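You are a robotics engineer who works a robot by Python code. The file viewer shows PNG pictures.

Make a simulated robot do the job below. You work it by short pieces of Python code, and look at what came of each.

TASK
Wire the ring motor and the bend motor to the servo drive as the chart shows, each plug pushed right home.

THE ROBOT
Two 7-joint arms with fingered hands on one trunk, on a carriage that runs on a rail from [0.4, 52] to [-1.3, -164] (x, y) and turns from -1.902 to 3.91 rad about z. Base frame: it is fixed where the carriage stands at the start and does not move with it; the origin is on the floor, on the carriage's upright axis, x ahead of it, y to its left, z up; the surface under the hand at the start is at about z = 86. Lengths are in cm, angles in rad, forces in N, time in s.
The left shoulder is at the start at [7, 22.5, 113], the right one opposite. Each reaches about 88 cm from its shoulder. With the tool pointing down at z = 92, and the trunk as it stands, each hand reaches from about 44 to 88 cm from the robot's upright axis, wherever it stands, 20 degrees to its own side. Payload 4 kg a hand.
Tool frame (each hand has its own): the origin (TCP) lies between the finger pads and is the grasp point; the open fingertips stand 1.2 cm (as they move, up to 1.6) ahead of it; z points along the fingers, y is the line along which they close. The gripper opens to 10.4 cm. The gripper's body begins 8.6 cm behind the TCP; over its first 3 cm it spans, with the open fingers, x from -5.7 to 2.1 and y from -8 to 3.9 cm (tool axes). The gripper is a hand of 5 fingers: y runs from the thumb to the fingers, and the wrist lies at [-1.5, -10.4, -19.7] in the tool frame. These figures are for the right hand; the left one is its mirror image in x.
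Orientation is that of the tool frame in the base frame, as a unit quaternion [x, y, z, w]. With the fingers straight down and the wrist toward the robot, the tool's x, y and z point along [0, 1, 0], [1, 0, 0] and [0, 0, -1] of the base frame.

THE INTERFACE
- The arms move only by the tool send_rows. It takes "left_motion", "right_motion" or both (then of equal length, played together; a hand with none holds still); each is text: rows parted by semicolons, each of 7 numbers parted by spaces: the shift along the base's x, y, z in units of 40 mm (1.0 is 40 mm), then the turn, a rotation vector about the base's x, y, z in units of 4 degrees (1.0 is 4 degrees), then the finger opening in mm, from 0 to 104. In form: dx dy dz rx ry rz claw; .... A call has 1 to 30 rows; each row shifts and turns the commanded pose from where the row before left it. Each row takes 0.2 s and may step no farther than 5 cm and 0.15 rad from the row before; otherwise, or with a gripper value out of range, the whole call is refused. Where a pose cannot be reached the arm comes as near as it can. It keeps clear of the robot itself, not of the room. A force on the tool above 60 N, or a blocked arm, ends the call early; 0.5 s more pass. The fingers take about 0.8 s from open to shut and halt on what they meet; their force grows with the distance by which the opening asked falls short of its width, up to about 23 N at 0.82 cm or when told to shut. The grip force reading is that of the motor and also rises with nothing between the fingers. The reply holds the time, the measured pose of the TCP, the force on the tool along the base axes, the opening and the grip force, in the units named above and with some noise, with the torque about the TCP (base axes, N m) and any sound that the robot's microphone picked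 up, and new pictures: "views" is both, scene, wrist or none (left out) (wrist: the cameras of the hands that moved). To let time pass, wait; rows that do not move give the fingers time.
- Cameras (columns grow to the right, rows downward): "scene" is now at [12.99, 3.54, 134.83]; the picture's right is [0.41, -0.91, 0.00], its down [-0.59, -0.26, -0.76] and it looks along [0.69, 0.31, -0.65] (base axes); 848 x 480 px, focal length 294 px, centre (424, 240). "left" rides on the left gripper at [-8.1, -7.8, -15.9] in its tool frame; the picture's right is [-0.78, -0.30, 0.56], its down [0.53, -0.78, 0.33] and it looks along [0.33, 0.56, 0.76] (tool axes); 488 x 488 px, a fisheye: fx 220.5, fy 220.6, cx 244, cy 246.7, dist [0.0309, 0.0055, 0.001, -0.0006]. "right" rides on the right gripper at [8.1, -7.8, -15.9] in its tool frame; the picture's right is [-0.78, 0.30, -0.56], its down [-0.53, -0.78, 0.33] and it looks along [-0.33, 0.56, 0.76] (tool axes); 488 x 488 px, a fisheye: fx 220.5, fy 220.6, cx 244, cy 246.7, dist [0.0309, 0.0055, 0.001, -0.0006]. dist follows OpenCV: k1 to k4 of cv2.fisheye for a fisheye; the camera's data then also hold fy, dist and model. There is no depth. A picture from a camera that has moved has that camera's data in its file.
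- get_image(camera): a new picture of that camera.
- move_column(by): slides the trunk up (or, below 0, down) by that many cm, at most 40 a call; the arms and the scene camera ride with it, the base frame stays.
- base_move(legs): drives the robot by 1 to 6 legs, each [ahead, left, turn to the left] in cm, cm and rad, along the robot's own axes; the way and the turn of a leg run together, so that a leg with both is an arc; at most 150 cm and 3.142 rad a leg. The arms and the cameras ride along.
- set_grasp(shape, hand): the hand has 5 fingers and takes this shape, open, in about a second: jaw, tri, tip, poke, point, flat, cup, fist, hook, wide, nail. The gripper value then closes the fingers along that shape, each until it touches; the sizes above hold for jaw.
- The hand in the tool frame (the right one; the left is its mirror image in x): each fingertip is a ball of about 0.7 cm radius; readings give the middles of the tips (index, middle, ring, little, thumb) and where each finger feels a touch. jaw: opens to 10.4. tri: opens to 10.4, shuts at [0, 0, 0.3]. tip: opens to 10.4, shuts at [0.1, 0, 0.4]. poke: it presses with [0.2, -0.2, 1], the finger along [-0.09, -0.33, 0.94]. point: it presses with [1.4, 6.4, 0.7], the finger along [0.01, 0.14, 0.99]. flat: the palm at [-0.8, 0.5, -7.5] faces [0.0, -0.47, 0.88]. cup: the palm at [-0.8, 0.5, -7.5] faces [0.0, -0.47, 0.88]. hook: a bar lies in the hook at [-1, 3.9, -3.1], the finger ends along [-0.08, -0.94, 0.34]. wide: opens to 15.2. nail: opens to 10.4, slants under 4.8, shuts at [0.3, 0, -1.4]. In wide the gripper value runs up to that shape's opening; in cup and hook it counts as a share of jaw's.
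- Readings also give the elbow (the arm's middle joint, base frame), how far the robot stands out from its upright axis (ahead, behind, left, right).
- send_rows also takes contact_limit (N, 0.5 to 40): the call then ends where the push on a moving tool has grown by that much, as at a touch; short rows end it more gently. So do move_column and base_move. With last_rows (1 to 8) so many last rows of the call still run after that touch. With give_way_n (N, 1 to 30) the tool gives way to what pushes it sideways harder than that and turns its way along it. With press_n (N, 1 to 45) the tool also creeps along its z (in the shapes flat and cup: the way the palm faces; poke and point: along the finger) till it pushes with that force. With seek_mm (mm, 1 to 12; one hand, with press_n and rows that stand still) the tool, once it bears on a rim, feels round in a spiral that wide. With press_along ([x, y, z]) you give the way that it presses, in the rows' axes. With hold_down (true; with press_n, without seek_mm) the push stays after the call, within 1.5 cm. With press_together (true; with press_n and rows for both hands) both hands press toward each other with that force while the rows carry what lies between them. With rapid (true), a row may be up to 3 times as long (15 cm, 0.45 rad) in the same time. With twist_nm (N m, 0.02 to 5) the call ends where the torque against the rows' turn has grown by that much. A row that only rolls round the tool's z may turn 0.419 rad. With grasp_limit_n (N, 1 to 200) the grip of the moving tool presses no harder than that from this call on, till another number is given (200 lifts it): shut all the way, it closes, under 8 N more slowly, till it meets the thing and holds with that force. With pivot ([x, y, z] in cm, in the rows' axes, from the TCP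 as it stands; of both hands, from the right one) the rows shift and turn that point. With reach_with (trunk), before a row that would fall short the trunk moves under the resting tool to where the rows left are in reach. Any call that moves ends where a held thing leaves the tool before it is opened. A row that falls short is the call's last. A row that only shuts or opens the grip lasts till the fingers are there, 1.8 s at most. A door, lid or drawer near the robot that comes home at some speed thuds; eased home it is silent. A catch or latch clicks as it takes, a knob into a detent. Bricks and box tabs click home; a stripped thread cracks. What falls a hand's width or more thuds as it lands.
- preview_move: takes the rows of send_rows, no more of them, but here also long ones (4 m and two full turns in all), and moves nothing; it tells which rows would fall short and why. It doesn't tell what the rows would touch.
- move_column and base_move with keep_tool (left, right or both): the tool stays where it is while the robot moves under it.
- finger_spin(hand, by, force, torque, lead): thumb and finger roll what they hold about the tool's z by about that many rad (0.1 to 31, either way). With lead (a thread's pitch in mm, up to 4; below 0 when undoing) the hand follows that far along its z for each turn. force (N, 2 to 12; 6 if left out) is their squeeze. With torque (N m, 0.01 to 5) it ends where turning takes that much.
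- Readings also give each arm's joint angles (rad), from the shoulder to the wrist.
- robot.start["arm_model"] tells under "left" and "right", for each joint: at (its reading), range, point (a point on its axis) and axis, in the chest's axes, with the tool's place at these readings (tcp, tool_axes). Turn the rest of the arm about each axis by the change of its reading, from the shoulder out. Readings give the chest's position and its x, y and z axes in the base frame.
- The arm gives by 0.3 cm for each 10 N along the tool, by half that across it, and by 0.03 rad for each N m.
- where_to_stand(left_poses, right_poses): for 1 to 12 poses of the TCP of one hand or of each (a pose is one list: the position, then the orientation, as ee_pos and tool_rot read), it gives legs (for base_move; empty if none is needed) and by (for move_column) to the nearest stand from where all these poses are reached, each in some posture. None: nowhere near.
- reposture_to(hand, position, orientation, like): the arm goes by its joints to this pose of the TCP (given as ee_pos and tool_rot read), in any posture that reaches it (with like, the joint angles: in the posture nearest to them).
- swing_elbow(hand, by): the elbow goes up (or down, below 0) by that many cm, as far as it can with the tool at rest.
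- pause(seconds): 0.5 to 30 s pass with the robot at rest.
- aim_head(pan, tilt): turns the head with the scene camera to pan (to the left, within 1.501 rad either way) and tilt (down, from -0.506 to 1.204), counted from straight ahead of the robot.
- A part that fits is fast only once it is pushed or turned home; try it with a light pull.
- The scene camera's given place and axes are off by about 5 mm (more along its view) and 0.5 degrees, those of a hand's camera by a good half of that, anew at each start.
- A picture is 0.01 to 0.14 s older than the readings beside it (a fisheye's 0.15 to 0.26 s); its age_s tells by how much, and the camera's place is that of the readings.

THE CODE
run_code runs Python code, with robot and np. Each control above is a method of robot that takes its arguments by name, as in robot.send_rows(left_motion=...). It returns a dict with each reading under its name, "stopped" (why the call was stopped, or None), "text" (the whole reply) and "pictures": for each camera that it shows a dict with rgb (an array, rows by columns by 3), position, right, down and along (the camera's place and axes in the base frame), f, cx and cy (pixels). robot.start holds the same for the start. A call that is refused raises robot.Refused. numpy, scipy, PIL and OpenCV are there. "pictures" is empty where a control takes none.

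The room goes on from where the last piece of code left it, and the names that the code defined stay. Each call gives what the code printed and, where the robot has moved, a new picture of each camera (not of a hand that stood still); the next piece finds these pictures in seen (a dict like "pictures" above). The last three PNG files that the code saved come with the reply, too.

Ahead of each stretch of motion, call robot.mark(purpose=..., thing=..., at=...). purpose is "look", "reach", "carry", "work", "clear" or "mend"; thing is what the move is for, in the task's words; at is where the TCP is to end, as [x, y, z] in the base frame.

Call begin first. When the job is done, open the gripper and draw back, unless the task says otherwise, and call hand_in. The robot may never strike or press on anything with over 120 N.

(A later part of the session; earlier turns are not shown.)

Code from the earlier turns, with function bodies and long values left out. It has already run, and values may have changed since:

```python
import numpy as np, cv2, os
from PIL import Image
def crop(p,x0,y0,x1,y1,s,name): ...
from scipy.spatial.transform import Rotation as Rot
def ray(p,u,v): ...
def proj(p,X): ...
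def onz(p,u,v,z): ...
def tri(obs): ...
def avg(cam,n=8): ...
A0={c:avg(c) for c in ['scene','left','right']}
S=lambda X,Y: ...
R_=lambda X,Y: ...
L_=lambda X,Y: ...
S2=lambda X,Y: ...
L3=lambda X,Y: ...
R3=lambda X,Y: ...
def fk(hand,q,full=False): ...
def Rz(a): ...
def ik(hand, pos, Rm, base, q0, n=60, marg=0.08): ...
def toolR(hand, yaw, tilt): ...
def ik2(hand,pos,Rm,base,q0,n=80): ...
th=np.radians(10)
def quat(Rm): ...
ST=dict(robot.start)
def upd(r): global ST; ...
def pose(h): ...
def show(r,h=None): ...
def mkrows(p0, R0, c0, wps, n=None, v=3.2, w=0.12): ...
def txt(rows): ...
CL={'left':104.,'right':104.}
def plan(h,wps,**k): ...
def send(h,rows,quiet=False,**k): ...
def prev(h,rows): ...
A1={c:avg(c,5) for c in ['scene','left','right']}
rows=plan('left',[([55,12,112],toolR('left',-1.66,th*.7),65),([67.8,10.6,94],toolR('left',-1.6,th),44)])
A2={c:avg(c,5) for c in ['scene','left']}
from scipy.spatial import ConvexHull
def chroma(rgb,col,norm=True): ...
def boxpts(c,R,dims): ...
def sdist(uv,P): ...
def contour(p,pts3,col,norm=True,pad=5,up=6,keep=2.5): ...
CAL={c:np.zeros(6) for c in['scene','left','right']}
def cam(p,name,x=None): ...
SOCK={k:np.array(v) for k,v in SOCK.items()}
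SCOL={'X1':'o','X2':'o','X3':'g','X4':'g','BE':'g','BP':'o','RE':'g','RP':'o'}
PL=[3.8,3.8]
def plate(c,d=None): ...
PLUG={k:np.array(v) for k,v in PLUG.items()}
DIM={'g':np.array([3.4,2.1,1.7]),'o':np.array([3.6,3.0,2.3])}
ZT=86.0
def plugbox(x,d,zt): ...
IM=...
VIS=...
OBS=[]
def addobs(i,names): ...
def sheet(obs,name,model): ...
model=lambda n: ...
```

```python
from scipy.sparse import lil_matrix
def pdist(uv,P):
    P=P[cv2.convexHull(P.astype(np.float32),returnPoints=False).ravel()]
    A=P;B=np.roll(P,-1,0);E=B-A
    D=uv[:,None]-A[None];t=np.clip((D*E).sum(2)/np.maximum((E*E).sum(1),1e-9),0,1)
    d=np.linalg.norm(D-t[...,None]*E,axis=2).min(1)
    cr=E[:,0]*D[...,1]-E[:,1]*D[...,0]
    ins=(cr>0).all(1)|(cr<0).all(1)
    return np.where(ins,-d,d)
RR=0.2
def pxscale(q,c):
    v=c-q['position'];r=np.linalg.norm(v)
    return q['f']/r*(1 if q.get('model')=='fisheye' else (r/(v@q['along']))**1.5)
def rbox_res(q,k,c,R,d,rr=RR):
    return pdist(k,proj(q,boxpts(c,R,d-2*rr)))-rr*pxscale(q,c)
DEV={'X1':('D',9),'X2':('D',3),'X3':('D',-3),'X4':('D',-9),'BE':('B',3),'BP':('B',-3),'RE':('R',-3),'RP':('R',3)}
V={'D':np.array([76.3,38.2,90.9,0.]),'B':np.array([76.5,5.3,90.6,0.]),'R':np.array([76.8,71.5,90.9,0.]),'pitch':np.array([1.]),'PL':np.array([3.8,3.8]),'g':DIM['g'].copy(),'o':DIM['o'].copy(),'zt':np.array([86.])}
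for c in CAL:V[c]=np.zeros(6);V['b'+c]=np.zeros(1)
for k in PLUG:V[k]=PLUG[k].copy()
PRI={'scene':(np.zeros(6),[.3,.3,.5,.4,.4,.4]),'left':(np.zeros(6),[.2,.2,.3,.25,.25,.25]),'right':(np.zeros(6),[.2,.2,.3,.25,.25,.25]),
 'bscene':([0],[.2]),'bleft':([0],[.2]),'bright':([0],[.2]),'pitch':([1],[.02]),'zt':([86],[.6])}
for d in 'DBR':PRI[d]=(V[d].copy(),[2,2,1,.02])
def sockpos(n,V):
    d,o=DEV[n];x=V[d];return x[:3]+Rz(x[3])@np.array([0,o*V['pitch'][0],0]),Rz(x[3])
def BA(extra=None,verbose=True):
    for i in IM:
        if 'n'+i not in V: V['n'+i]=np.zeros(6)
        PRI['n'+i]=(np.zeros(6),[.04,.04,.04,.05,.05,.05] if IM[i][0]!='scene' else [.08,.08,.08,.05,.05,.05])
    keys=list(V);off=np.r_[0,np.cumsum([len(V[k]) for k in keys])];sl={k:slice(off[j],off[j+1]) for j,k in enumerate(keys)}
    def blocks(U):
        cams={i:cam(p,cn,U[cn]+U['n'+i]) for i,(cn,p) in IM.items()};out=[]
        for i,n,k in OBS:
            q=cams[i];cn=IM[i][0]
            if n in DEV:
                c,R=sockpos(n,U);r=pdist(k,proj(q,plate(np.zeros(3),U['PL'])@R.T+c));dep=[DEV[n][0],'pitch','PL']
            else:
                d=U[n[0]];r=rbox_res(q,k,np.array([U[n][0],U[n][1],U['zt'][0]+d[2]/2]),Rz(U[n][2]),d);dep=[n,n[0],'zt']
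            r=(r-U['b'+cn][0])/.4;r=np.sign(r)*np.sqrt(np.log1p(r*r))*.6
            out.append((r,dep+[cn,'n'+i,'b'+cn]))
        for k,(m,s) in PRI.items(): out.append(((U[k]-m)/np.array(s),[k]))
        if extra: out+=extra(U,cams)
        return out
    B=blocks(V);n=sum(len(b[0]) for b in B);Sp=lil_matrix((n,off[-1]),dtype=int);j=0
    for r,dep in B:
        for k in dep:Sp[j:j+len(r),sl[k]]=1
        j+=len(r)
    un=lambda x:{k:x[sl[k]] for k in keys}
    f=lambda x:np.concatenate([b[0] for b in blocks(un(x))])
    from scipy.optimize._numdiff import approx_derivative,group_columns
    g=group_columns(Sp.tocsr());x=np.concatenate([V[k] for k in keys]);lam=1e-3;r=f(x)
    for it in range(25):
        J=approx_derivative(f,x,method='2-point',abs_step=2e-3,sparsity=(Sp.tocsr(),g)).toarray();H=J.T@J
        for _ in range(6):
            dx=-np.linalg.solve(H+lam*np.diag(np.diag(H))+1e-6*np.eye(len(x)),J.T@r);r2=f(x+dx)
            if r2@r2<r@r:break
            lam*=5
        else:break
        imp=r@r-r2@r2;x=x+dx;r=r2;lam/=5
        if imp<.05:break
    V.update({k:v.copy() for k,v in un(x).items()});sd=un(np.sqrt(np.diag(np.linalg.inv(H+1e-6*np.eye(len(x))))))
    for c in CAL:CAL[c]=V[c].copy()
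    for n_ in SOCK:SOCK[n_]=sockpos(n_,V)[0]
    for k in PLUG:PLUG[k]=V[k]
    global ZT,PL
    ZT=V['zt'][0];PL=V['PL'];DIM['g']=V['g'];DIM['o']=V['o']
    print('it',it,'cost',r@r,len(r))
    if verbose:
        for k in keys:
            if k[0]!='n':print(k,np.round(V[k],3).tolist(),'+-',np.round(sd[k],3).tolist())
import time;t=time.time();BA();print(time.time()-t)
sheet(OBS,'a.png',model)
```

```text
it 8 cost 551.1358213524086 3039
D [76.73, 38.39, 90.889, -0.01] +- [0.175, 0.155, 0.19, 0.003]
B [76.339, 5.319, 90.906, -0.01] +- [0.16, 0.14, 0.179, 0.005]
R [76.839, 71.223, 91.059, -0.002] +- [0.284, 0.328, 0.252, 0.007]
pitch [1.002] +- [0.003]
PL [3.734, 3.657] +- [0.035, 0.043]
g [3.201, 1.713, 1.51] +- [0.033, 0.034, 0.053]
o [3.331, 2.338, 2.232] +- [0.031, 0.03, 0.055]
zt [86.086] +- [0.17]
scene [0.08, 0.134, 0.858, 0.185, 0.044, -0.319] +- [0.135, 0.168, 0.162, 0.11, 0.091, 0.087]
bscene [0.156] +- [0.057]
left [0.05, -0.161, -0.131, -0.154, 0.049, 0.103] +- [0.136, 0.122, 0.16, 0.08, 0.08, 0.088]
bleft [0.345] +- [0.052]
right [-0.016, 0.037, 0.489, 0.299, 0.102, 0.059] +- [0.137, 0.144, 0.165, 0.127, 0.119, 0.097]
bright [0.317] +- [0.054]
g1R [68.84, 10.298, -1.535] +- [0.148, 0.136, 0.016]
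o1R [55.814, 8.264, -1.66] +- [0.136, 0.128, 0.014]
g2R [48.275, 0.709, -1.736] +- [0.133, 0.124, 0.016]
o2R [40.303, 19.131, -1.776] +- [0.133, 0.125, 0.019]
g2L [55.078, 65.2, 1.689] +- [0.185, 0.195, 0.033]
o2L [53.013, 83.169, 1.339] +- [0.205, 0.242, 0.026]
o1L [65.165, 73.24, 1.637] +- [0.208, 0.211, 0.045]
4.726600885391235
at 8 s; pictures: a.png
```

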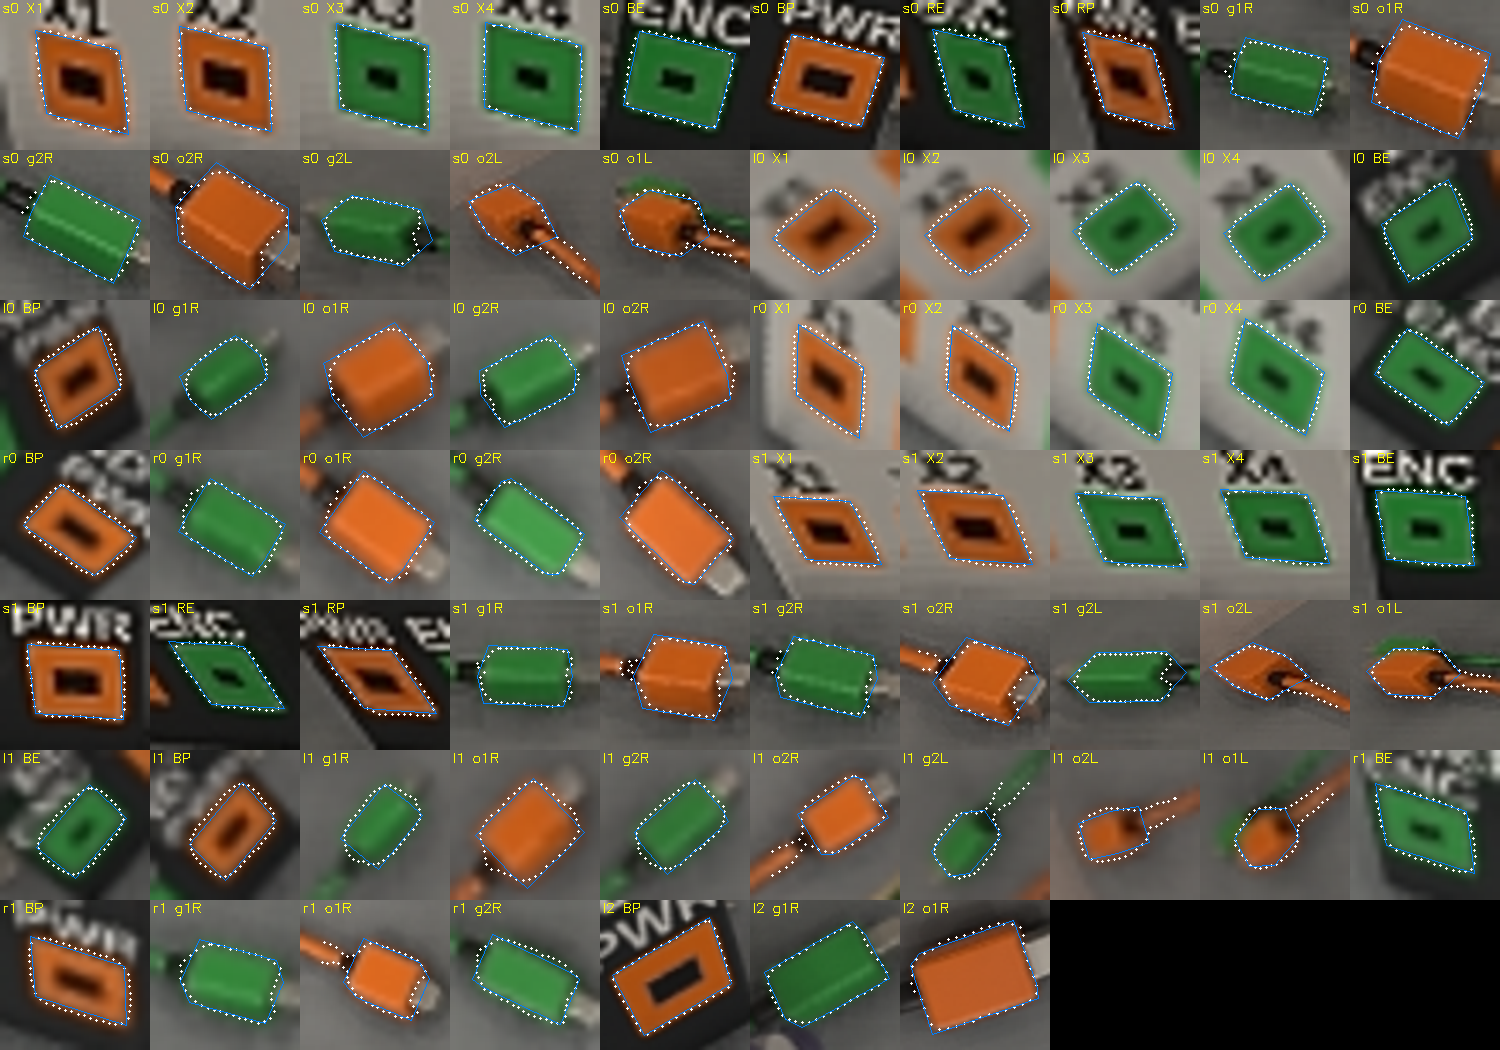

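```python
def grasp_pose(h,n,back=.1,z=None):
    x=PLUG[n];nv=np.array([np.cos(x[2]),np.sin(x[2]),0])
    return np.array([x[0],x[1],ZT+1.33 if z is None else z])-back*nv,toolR(h,x[2],th)
gp,gR=grasp_pose('left','g1R');print(gp)
rows=plan('left',[(gp+[0,0,3],gR,36),(gp,gR,34)],v=1.2)
r=send('left',rows,contact_limit=3)
A3={c:avg(c,5) for c in ['left']}
crop(A3['left'],170,190,330,350,7,'a.png')
```

```text
[68.84 10.4  87.42]
t 10.9 stopped: None | base [-0.13, -11.94, -0.326] chest [-0.1, -11.85, 121.97]
left pos [68.83, 10.23, 87.48] rot [0.691, 0.717, -0.063, 0.063] F [-0.5, 0.0, 0.0] T [0.0, 0.01, -0.02] w 3.52 g 0.0
   q [0.588, 1.169, -0.764, 1.653, 0.852, -0.895, 0.927] elb [32.19, 33.37, 110.43] tips [[-0.59, 2.47, 0.37], [1.13, 2.46, 0.42], [2.75, 2.48, 0.08], [4.34, 2.71, -1.16], [0.02, -2.49, 0.34]]
   extra {"left joints allow a turn about the tool's z of": [2.269, -2.793]}
at 11 s; pictures: scene, left, a.png
```

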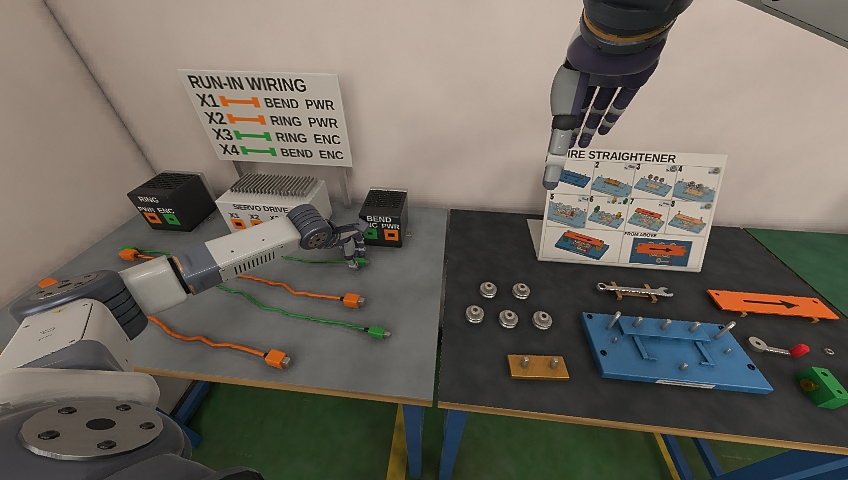

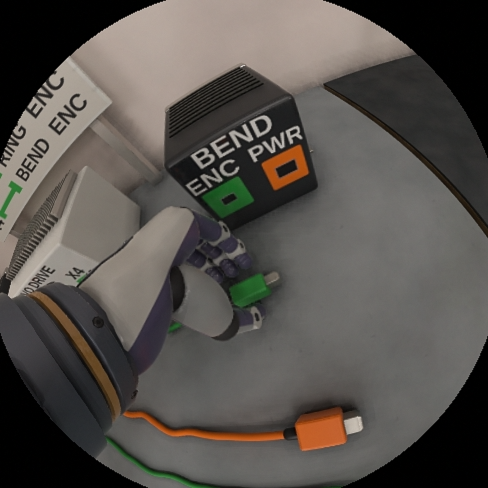

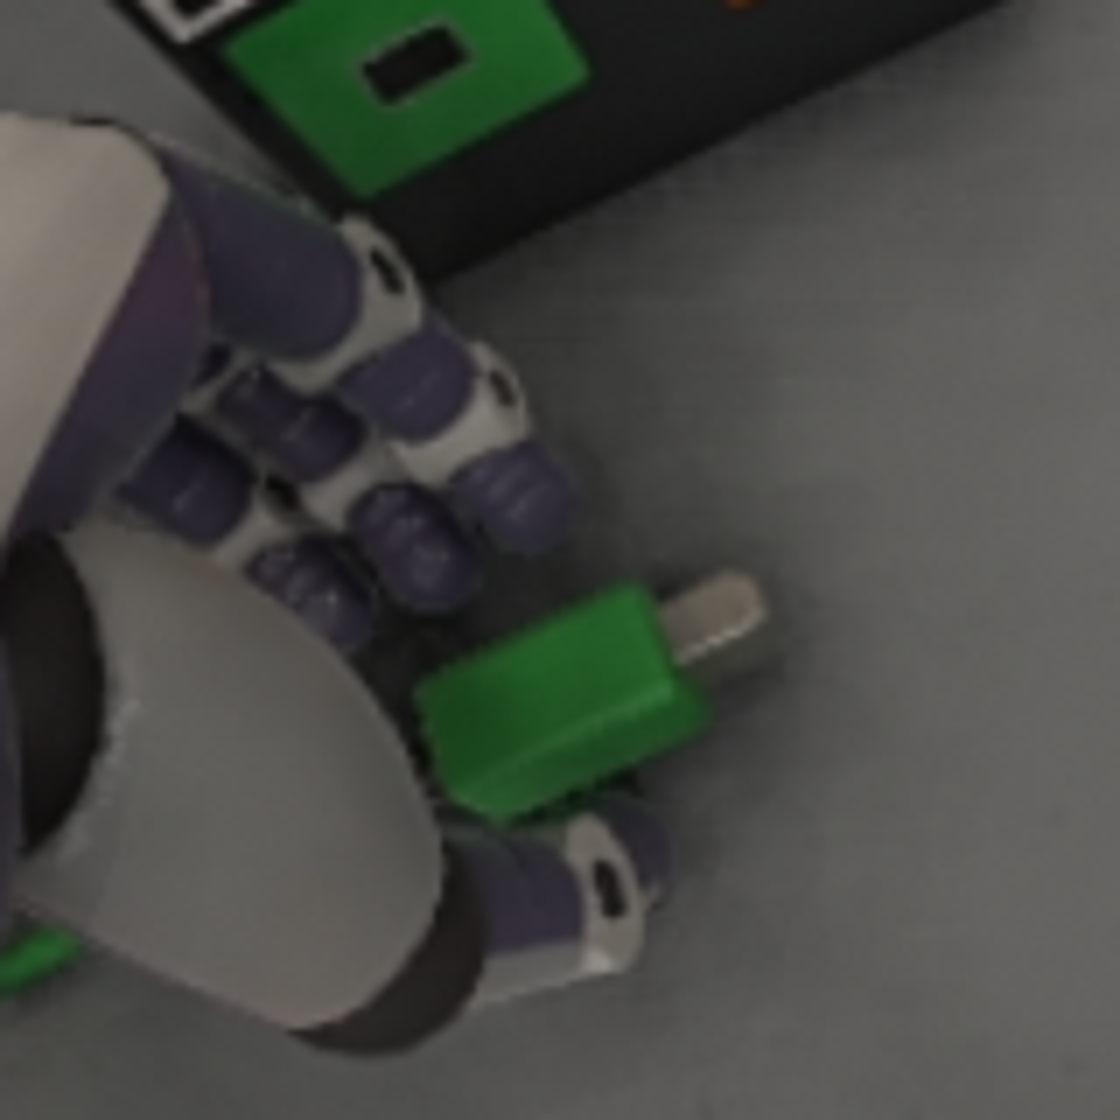

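```python
def avg(cam_,n=6):
    rs=[robot.get_image(camera=cam_) for _ in range(n)];ps=[r['pictures'][cam_] for r in rs]
    p=dict(ps[-1]); p['rgb']=np.mean([q['rgb'].astype(float) for q in ps],0).round().astype(np.uint8)
    for k in ['position','right','down','along']: p[k]=np.mean([q[k] for q in ps],0)
    p['sd']=np.std([q['position'] for q in ps],0);p['keys']=list(rs[-1].keys())
    return p
p=avg('left');print(p['sd'],p['keys'],p['position'],A3['left']['position'])
IM['l3']=('left',A3['left']);addobs('l3','BE BP g1R o1R');BA()
def overlay(p,cn,name,box,s,polys=(),dots=(),circ=()):
    q=cam(p,cn);x0,y0,x1,y1=box
    t=np.array(Image.fromarray(p['rgb']).crop(box).resize((int((x1-x0)*s),int((y1-y0)*s)),Image.BICUBIC))
    T=lambda X:(np.atleast_2d(proj(q,X))-[x0,y0])*s
    for P in polys:
        uv=T(P);H=uv[ConvexHull(uv).vertices];cv2.polylines(t,[H.round().astype(np.int32)],True,(0,200,255),1,cv2.LINE_AA)
    for X in dots: cv2.circle(t,tuple(int(round(z)) for z in T(X)[0]),2,(255,0,0),-1)
    for X,rr in circ: cv2.circle(t,tuple(int(round(z)) for z in T(X)[0]),int(rr*pxscale(q,X)*s),(255,255,0),1)
    Image.fromarray(t).save(name)
tp,tR=pose('left')
overlay(A3['left'],'left','a.png',(170,170,330,350),6,polys=[model('g1R'),model('BE'),model('BP')],circ=[(tp+tR@np.array(t),.7) for t in ST['left_fingertips']])
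for nm,(pp,st) in {'l0':(A0['left'],robot.start),'l3':(A3['left'],ST)}.items():
    R_t=Rot.from_quat(st['left_tool_rot']).as_matrix();print(R_t.T@(pp['position']-st['left_ee_pos']),(R_t.T@np.array([pp['right'],pp['down'],pp['along']]).T).round(4).tolist())
```

```text
[0. 0. 0.] ['stopped', 'text', 'taken', 'pictures'] [ 61.25   4.87 104.54] [ 61.25   4.87 104.54]
it 4 cost 601.3098484618317 3210
D [76.86, 38.483, 90.658, -0.01] +- [0.161, 0.145, 0.184, 0.003]
B [76.477, 5.345, 90.645, -0.011] +- [0.143, 0.133, 0.169, 0.004]
R [77.001, 71.423, 90.83, -0.002] +- [0.28, 0.326, 0.254, 0.007]
pitch [1.005] +- [0.003]
PL [3.769, 3.708] +- [0.024, 0.029]
g [3.217, 1.744, 1.531] +- [0.028, 0.029, 0.049]
o [3.34, 2.38, 2.255] +- [0.026, 0.026, 0.052]
zt [85.852] +- [0.164]
scene [0.121, 0.18, 0.957, 0.141, 0.007, -0.281] +- [0.133, 0.167, 0.161, 0.105, 0.087, 0.084]
bscene [0.103] +- [0.041]
left [0.005, -0.219, -0.032, -0.233, 0.088, 0.153] +- [0.134, 0.118, 0.158, 0.074, 0.072, 0.085]
bleft [0.308] +- [0.043]
right [-0.068, 0.014, 0.629, 0.277, 0.072, 0.064] +- [0.135, 0.142, 0.162, 0.124, 0.118, 0.095]
bright [0.27] +- [0.042]
g1R [68.931, 10.34, -1.536] +- [0.135, 0.129, 0.012]
o1R [55.892, 8.295, -1.663] +- [0.127, 0.123, 0.011]
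g2R [48.339, 0.728, -1.736] +- [0.125, 0.12, 0.016]
o2R [40.361, 19.189, -1.777] +- [0.126, 0.12, 0.019]
g2L [55.181, 65.388, 1.687] +- [0.175, 0.18, 0.033]
o2L [53.122, 83.426, 1.334] +- [0.196, 0.223, 0.026]
o1L [65.293, 73.449, 1.639] +- [0.197, 0.193, 0.045]
[ -8.1   -7.85 -15.75] [[-0.776, 0.5352, 0.3338], [-0.2962, -0.7764, 0.5563], [0.5569, 0.3328, 0.761]]
[ -8.02  -7.83 -15.86] [[-0.7769, 0.534, 0.3337], [-0.2943, -0.7765, 0.5573], [0.5567, 0.3348, 0.7602]]
at 11 s; pictures: a.png
```

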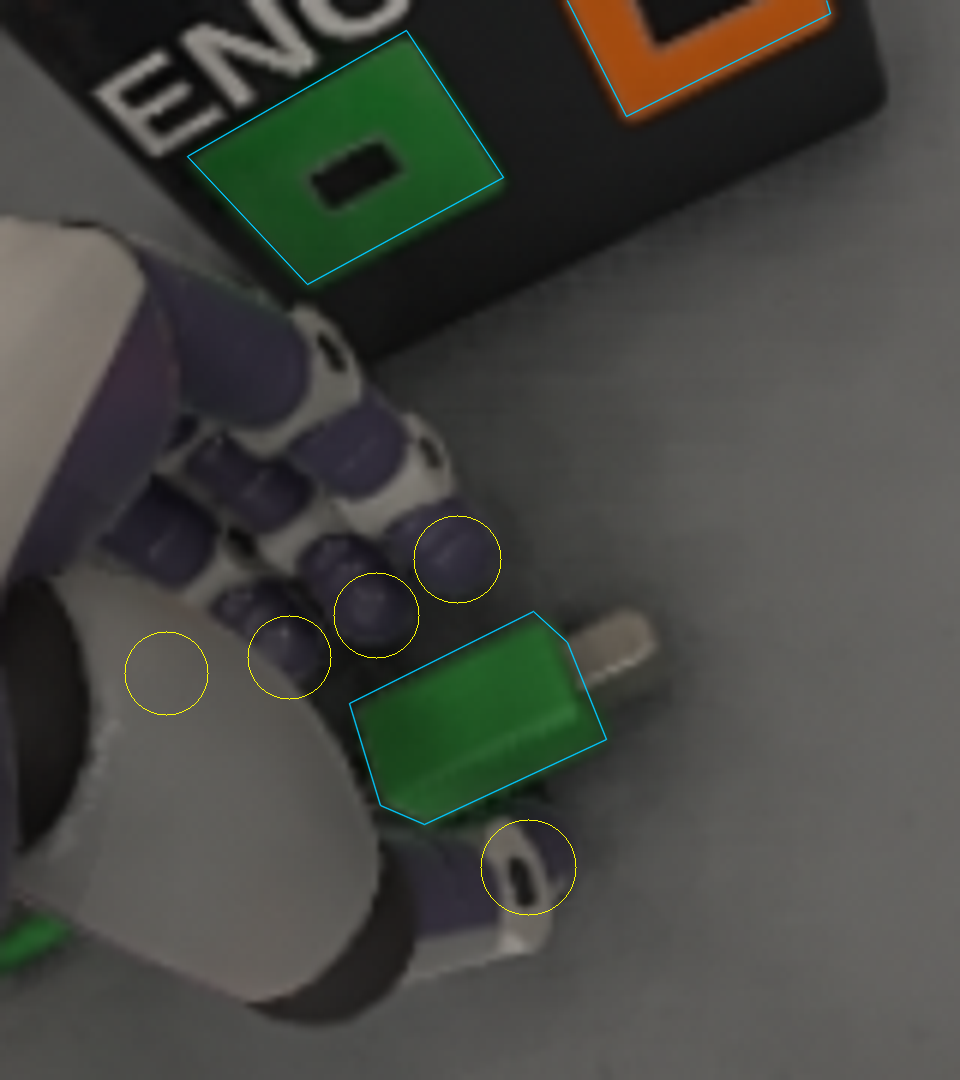

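```python
MOUNT={'left':[],'right':[]}
def addmount(h,pp,st):
    R_t=Rot.from_quat(st[h+'_tool_rot']).as_matrix();M=np.array([pp['right'],pp['down'],pp['along']]).T
    MOUNT[h].append((R_t.T@(pp['position']-np.array(st[h+'_ee_pos'])),Rot.from_matrix(R_t.T@M).as_quat()))
def toolpose(h,pp):
    t=np.mean([m[0] for m in MOUNT[h]]+[np.array([-8.1 if h=='left' else 8.1,-7.8,-15.9])]*3,0);Rm=Rot.from_quat([m[1] for m in MOUNT[h]]).mean().as_matrix()
    M=Rot.from_matrix(np.array([pp['right'],pp['down'],pp['along']]).T).as_matrix();R_t=M@Rm.T
    return pp['position']-R_t@t,R_t
addmount('left',A0['left'],robot.start);addmount('right',A0['right'],robot.start);addmount('left',A3['left'],ST)
addmount('left',A1['left'],{'left_ee_pos':[36.63,14.43,134.17],'left_tool_rot':[0.812,0.584,0.0,0.001]})
addmount('right',A1['right'],{'right_ee_pos':[47.25,-24.64,128.62],'right_tool_rot':[0.812,0.583,0.001,0.001]})
addmount('left',A2['left'],{'left_ee_pos':[67.8,10.49,93.85],'left_tool_rot':[0.717,0.692,-0.06,0.059]})
print([m[0] for m in MOUNT['left']])
def pose(h):
    return toolpose(h,robot.get_image(camera=h)['pictures'][h])
def send(h,rows,quiet=False,**k):
    rows=np.atleast_2d(rows)
    for i in range(0,len(rows),30):
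        r=upd(robot.send_rows(**{h+'_motion':txt(rows[i:i+30])},**k))
        if r['stopped']:break
    CL[h]=float(rows[-1,6])
    pp=robot.get_image(camera=h)['pictures'][h]
    if not r['stopped'] and 'press_n' not in k: addmount(h,pp,r)
    if not quiet: show(r,h);print('   fine',toolpose(h,pp)[0])
    return r
p,R=pose('left');print(p)
d=np.array([68.88,10.42,p[2]])-p
rows=[[d[0]/4,d[1]/4,-.1/4,0,0,0,34]]+[[0,0,-.08/4,0,0,0,34]]*7
r=send('left',rows,contact_limit=2)
```

```text
[array([ -8.1 ,  -7.85, -15.75]), array([ -8.02,  -7.83, -15.86]), array([ -8.21,  -7.62, -15.81]), array([ -8.15,  -7.86, -15.87])]
[68.81 10.32 87.48]
t 12.5 stopped: stopped in row 5 (left hand): the force on the tool changed by as much as was asked; the commanded pose now lies on the row's line, as far along as the tool got | base [-0.13, -11.94, -0.326] chest [-0.13, -11.85, 121.97]
left pos [68.9, 10.49, 87.33] rot [0.69, 0.718, -0.063, 0.064] F [-0.3, 0.4, 0.8] T [0.04, -0.02, 0.01] w 3.49 g 0.0
   q [0.586, 1.168, -0.763, 1.648, 0.852, -0.892, 0.923] elb [32.19, 33.37, 110.43] tips [[-0.59, 2.47, 0.37], [1.13, 2.46, 0.42], [2.75, 2.48, 0.08], [4.34, 2.71, -1.16], [0.02, -2.49, 0.34]]
   extra {'left_touch': [None, [1.51, 2.23, 1.2], None, None, None], "left joints allow a turn about the tool's z of": [2.094, -2.793], 'stopped in row 5 (left hand)': "the force on the tool changed by as much as was asked; the commanded pose now lies on the row's line, as far along as the tool got"}
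   fine [68.98 10.52 87.33]
at 12 s; pictures: scene
```

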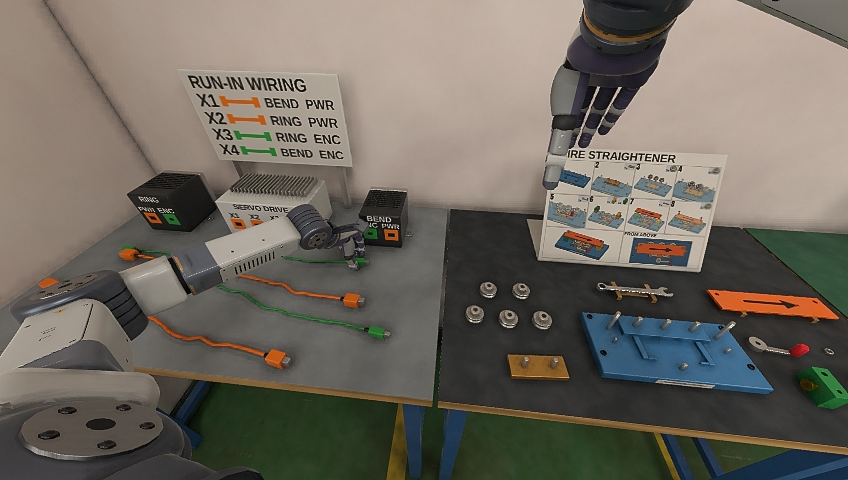

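```python
r=send('left',[[0,0,0.05/4,0,0,0,24],[0,0,0,0,0,0,16],[0,0,0,0,0,0,9],[0,0,0,0,0,0,9]])
A4={c:avg(c,5) for c in ['left']}
crop(A4['left'],170,190,330,350,7,'a.png')
```

```text
t 14.2 stopped: None | base [-0.13, -11.94, -0.326] chest [-0.11, -11.85, 121.97]
left pos [68.94, 10.47, 87.34] rot [0.691, 0.717, -0.063, 0.064] F [-0.1, -0.1, 0.9] T [-0.03, -0.02, -0.01] w 1.57 g 20.8
   q [0.588, 1.168, -0.763, 1.646, 0.853, -0.892, 0.922] elb [32.23, 33.22, 110.69] tips [[-0.5, 1.47, 0.4], [1.02, 1.47, 0.26], [2.69, 1.03, 0.05], [4.3, 1.21, -1.16], [-0.21, -1.16, 0.17]]
   extra {'left_mean force': [-0.14, 0.24, 0.21], 'left_touch': [[-0.45, 1.15, 0.5], [0.9, 0.96, 0.36], [2.53, 0.48, 0.02], None, [-0.06, -0.69, 0.29]], 'right_mean force': [0.11, 0.08, -0.08], "left joints allow a turn about the tool's z of": [2.094, -2.793]}
   fine [69.01 10.5  87.34]
at 14 s; pictures: scene, left, a.png
```

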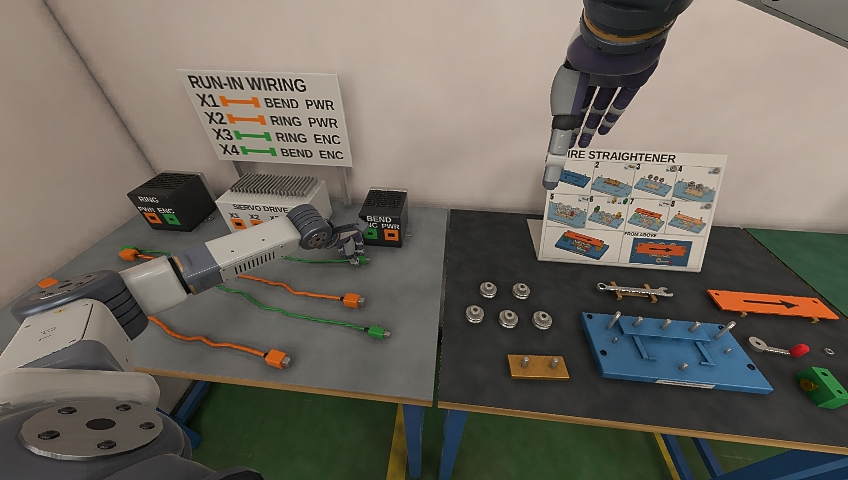

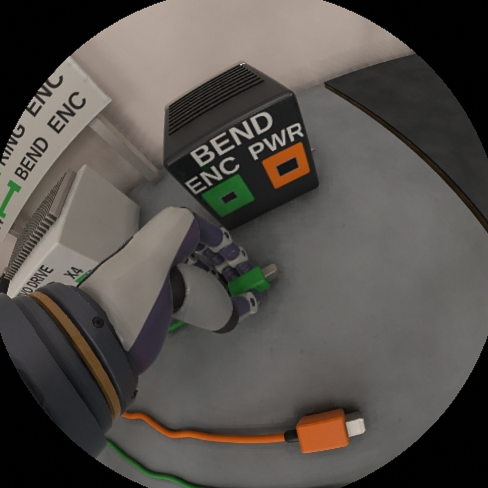

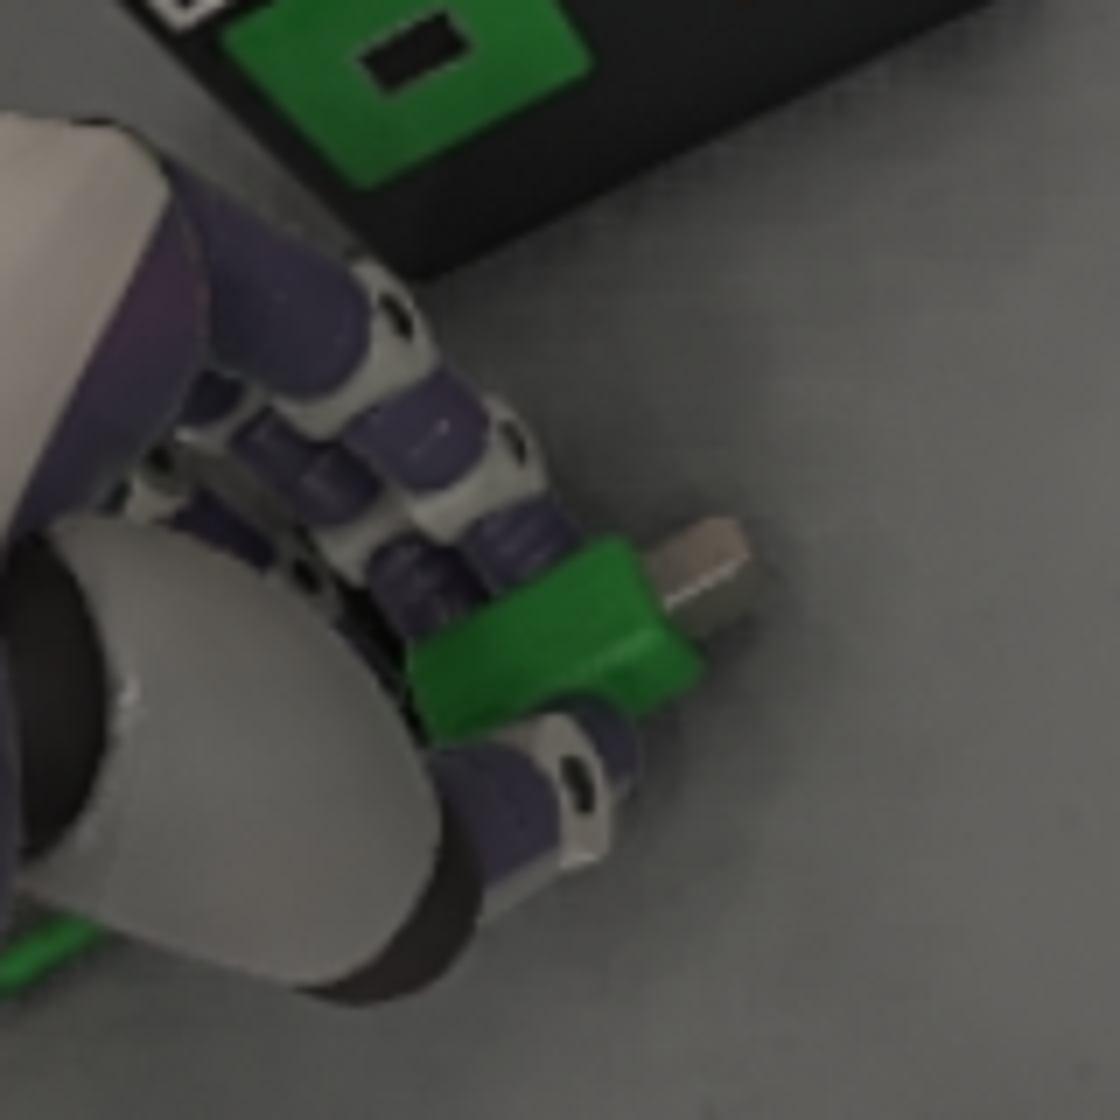

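```python
robot.mark(purpose='carry',thing='green plug to X3 of the servo drive',at=[75.1,35.5,91.4])
p,R=pose('left')
rows=plan('left',[(p+[-.3,.3,2.5],toolR('left',-1.45,th),9),([64,20,93],toolR('left',-.7,th),9),([62.5,32,92.3],toolR('left',-.1,th),9),([65,35.55,91.4],toolR('left',-.01,th),9)],v=2.4,w=.11)
prev('left',rows)
r=send('left',rows)
A5={c:avg(c,5) for c in ['left','scene']}
crop(A5['left'],170,170,350,350,6,'a.png');crop(A5['scene'],100,150,400,380,4,'b.png')
```

```text
18 rows: every row is in reach
left fingertips at the last pose, as now bent (base frame): [[65.5, 37.0, 91.1], [63.9, 37.0, 91.0], [62.3, 36.5, 91.0], [60.5, 36.7, 91.9], [65.2, 34.3, 91.3]]
t 18.4 stopped: None | base [-0.13, -11.94, -0.326] chest [-0.14, -11.83, 121.9]
left pos [65.07, 35.47, 91.38] rot [0.005, 0.996, 0.0, 0.085] F [-0.6, 0.5, -0.2] T [0.0, -0.02, 0.01] w 1.56 g 18.6
   q [0.538, 1.314, -0.641, 1.506, 0.705, -1.604, 2.054] elb [30.13, 36.02, 114.33] tips [[-0.63, 1.48, 0.41], [1.02, 1.47, 0.26], [2.82, 1.0, 0.15], [4.3, 1.21, -1.16], [-0.11, -1.31, 0.17]]
   extra {'left_touch': [[-0.59, 1.07, 0.46], [1.09, 0.96, 0.3], [2.56, 0.46, 0.1], None, [-0.06, -0.87, 0.18]], "left joints allow a turn about the tool's z of": [2.967, -1.92]}
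   fine [65.01 35.37 91.3 ]
at 18 s; pictures: scene, left, a.png, b.png
```

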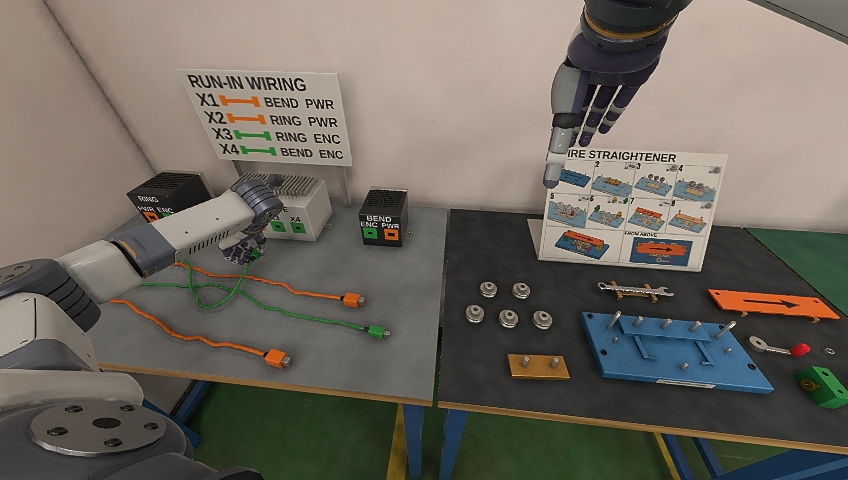

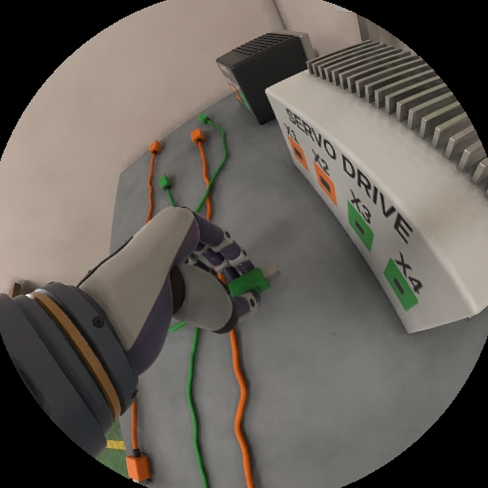

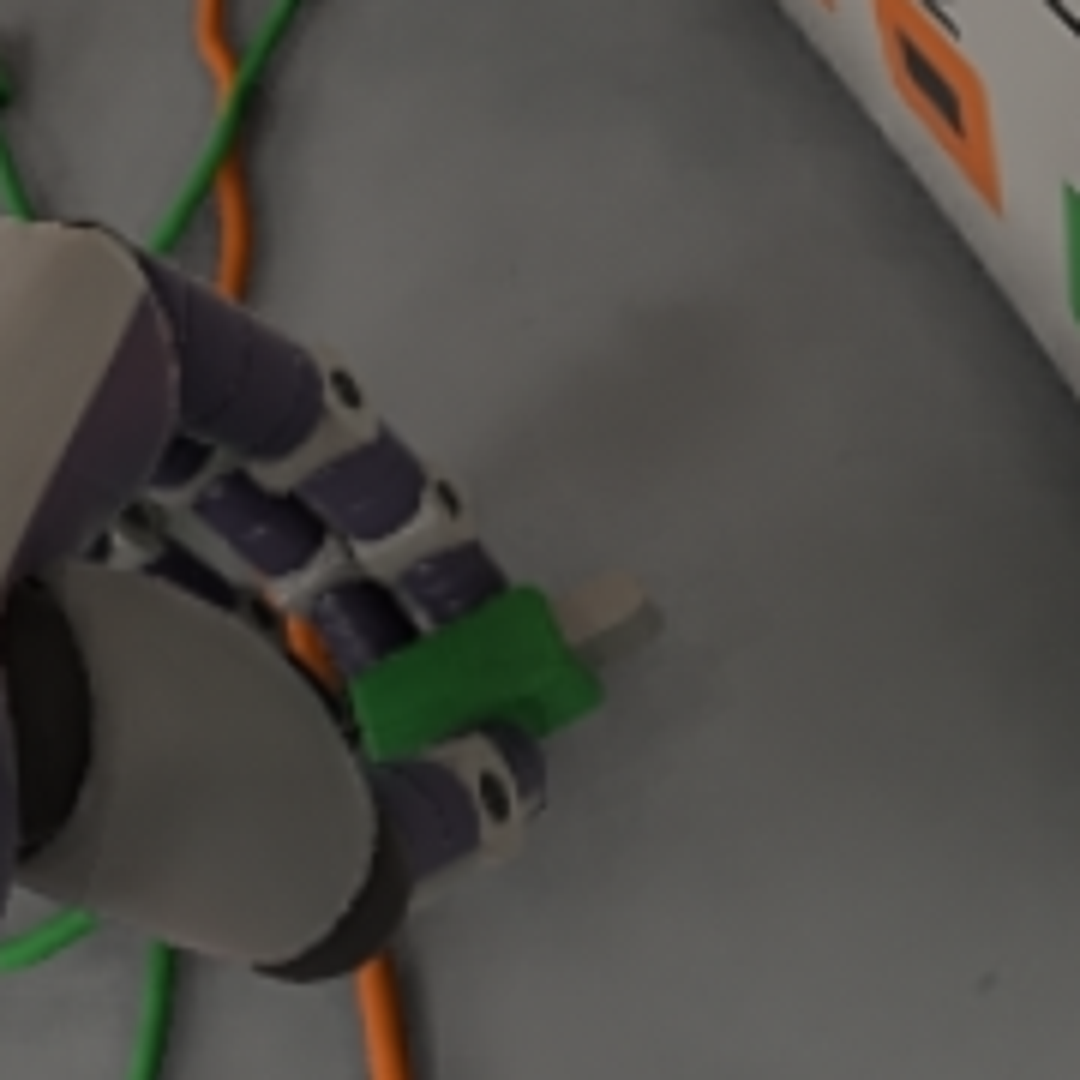

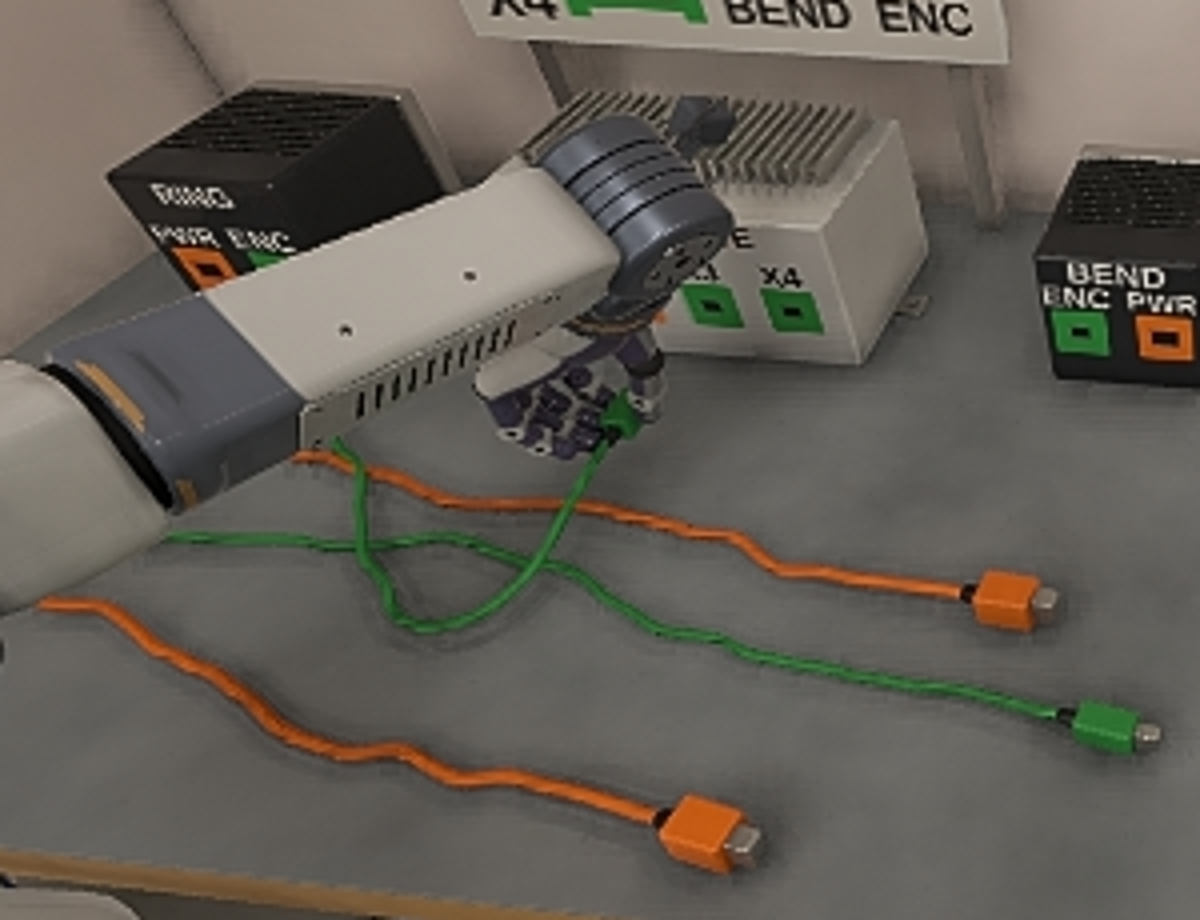

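```python
PRI['zt']=([85.88],[.06])
IM['l4']=('left',A4['left']);addobs('l4','BE BP o1R')
IM['l5']=('left',A5['left']);addobs('l5','X1 X2 X3 X4 o2L o1L g2L')
IM['s5']=('scene',A5['scene']);addobs('s5','X3 X4 BE BP o1R g2R o2R')
BA()
sheet([o for o in OBS if o[0] in('l4','l5','s5')],'a.png',model)
def enh(p,box,s,name,gain=1.8,polys=(),cn=None,lines=()):
    x0,y0,x1,y1=box
    t=cv2.resize(p['rgb'][y0:y1,x0:x1],None,fx=s,fy=s,interpolation=cv2.INTER_CUBIC)
    t=np.clip(t*gain,0,255).astype(np.uint8)
    if cn:
        q=cam(p,cn);t2=t.copy()
        for a,b in lines:
            uv=(proj(q,np.linspace(a,b,4))-[x0,y0])*s
            cv2.polylines(t2,[(uv*16).round().astype(np.int32)],False,(255,255,0),1,cv2.LINE_AA,4)
        t=np.hstack([t,t2])
    if name:Image.fromarray(t).save(name)
    return t
Image.fromarray(np.hstack([enh(A3['left'],(222,255,292,320),11,None),enh(A5['left'],(222,255,292,320),11,None)])).save('b.png')
enh(A3['left'],(280,395,380,465),11,'c.png',1.3)
```

```text
it 8 cost 792.4495949257636 3954
D [76.561, 38.345, 90.709, -0.007] +- [0.063, 0.054, 0.074, 0.002]
B [76.242, 5.245, 90.682, -0.012] +- [0.058, 0.061, 0.071, 0.003]
R [76.609, 71.159, 90.903, -0.001] +- [0.261, 0.302, 0.202, 0.007]
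pitch [1.005] +- [0.002]
PL [3.771, 3.714] +- [0.019, 0.024]
g [3.215, 1.743, 1.545] +- [0.026, 0.026, 0.042]
o [3.355, 2.396, 2.236] +- [0.022, 0.021, 0.042]
zt [85.869] +- [0.056]
scene [0.166, 0.311, 0.789, 0.135, -0.002, -0.334] +- [0.099, 0.131, 0.102, 0.094, 0.075, 0.069]
bscene [0.08] +- [0.035]
left [0.202, -0.061, -0.175, -0.168, 0.072, 0.111] +- [0.065, 0.053, 0.062, 0.059, 0.055, 0.073]
bleft [0.279] +- [0.039]
right [-0.041, 0.163, 0.546, 0.252, 0.098, -0.01] +- [0.109, 0.121, 0.095, 0.119, 0.111, 0.087]
bright [0.257] +- [0.039]
g1R [68.707, 10.23, -1.535] +- [0.049, 0.055, 0.012]
o1R [55.689, 8.182, -1.667] +- [0.044, 0.05, 0.009]
g2R [48.132, 0.612, -1.737] +- [0.051, 0.05, 0.015]
o2R [40.148, 19.066, -1.778] +- [0.043, 0.051, 0.018]
g2L [54.908, 65.221, 1.713] +- [0.078, 0.085, 0.028]
o2L [52.821, 83.205, 1.336] +- [0.099, 0.115, 0.024]
o1L [64.934, 73.198, 1.623] +- [0.091, 0.093, 0.026]
at 18 s; pictures: a.png, b.png, c.png
```

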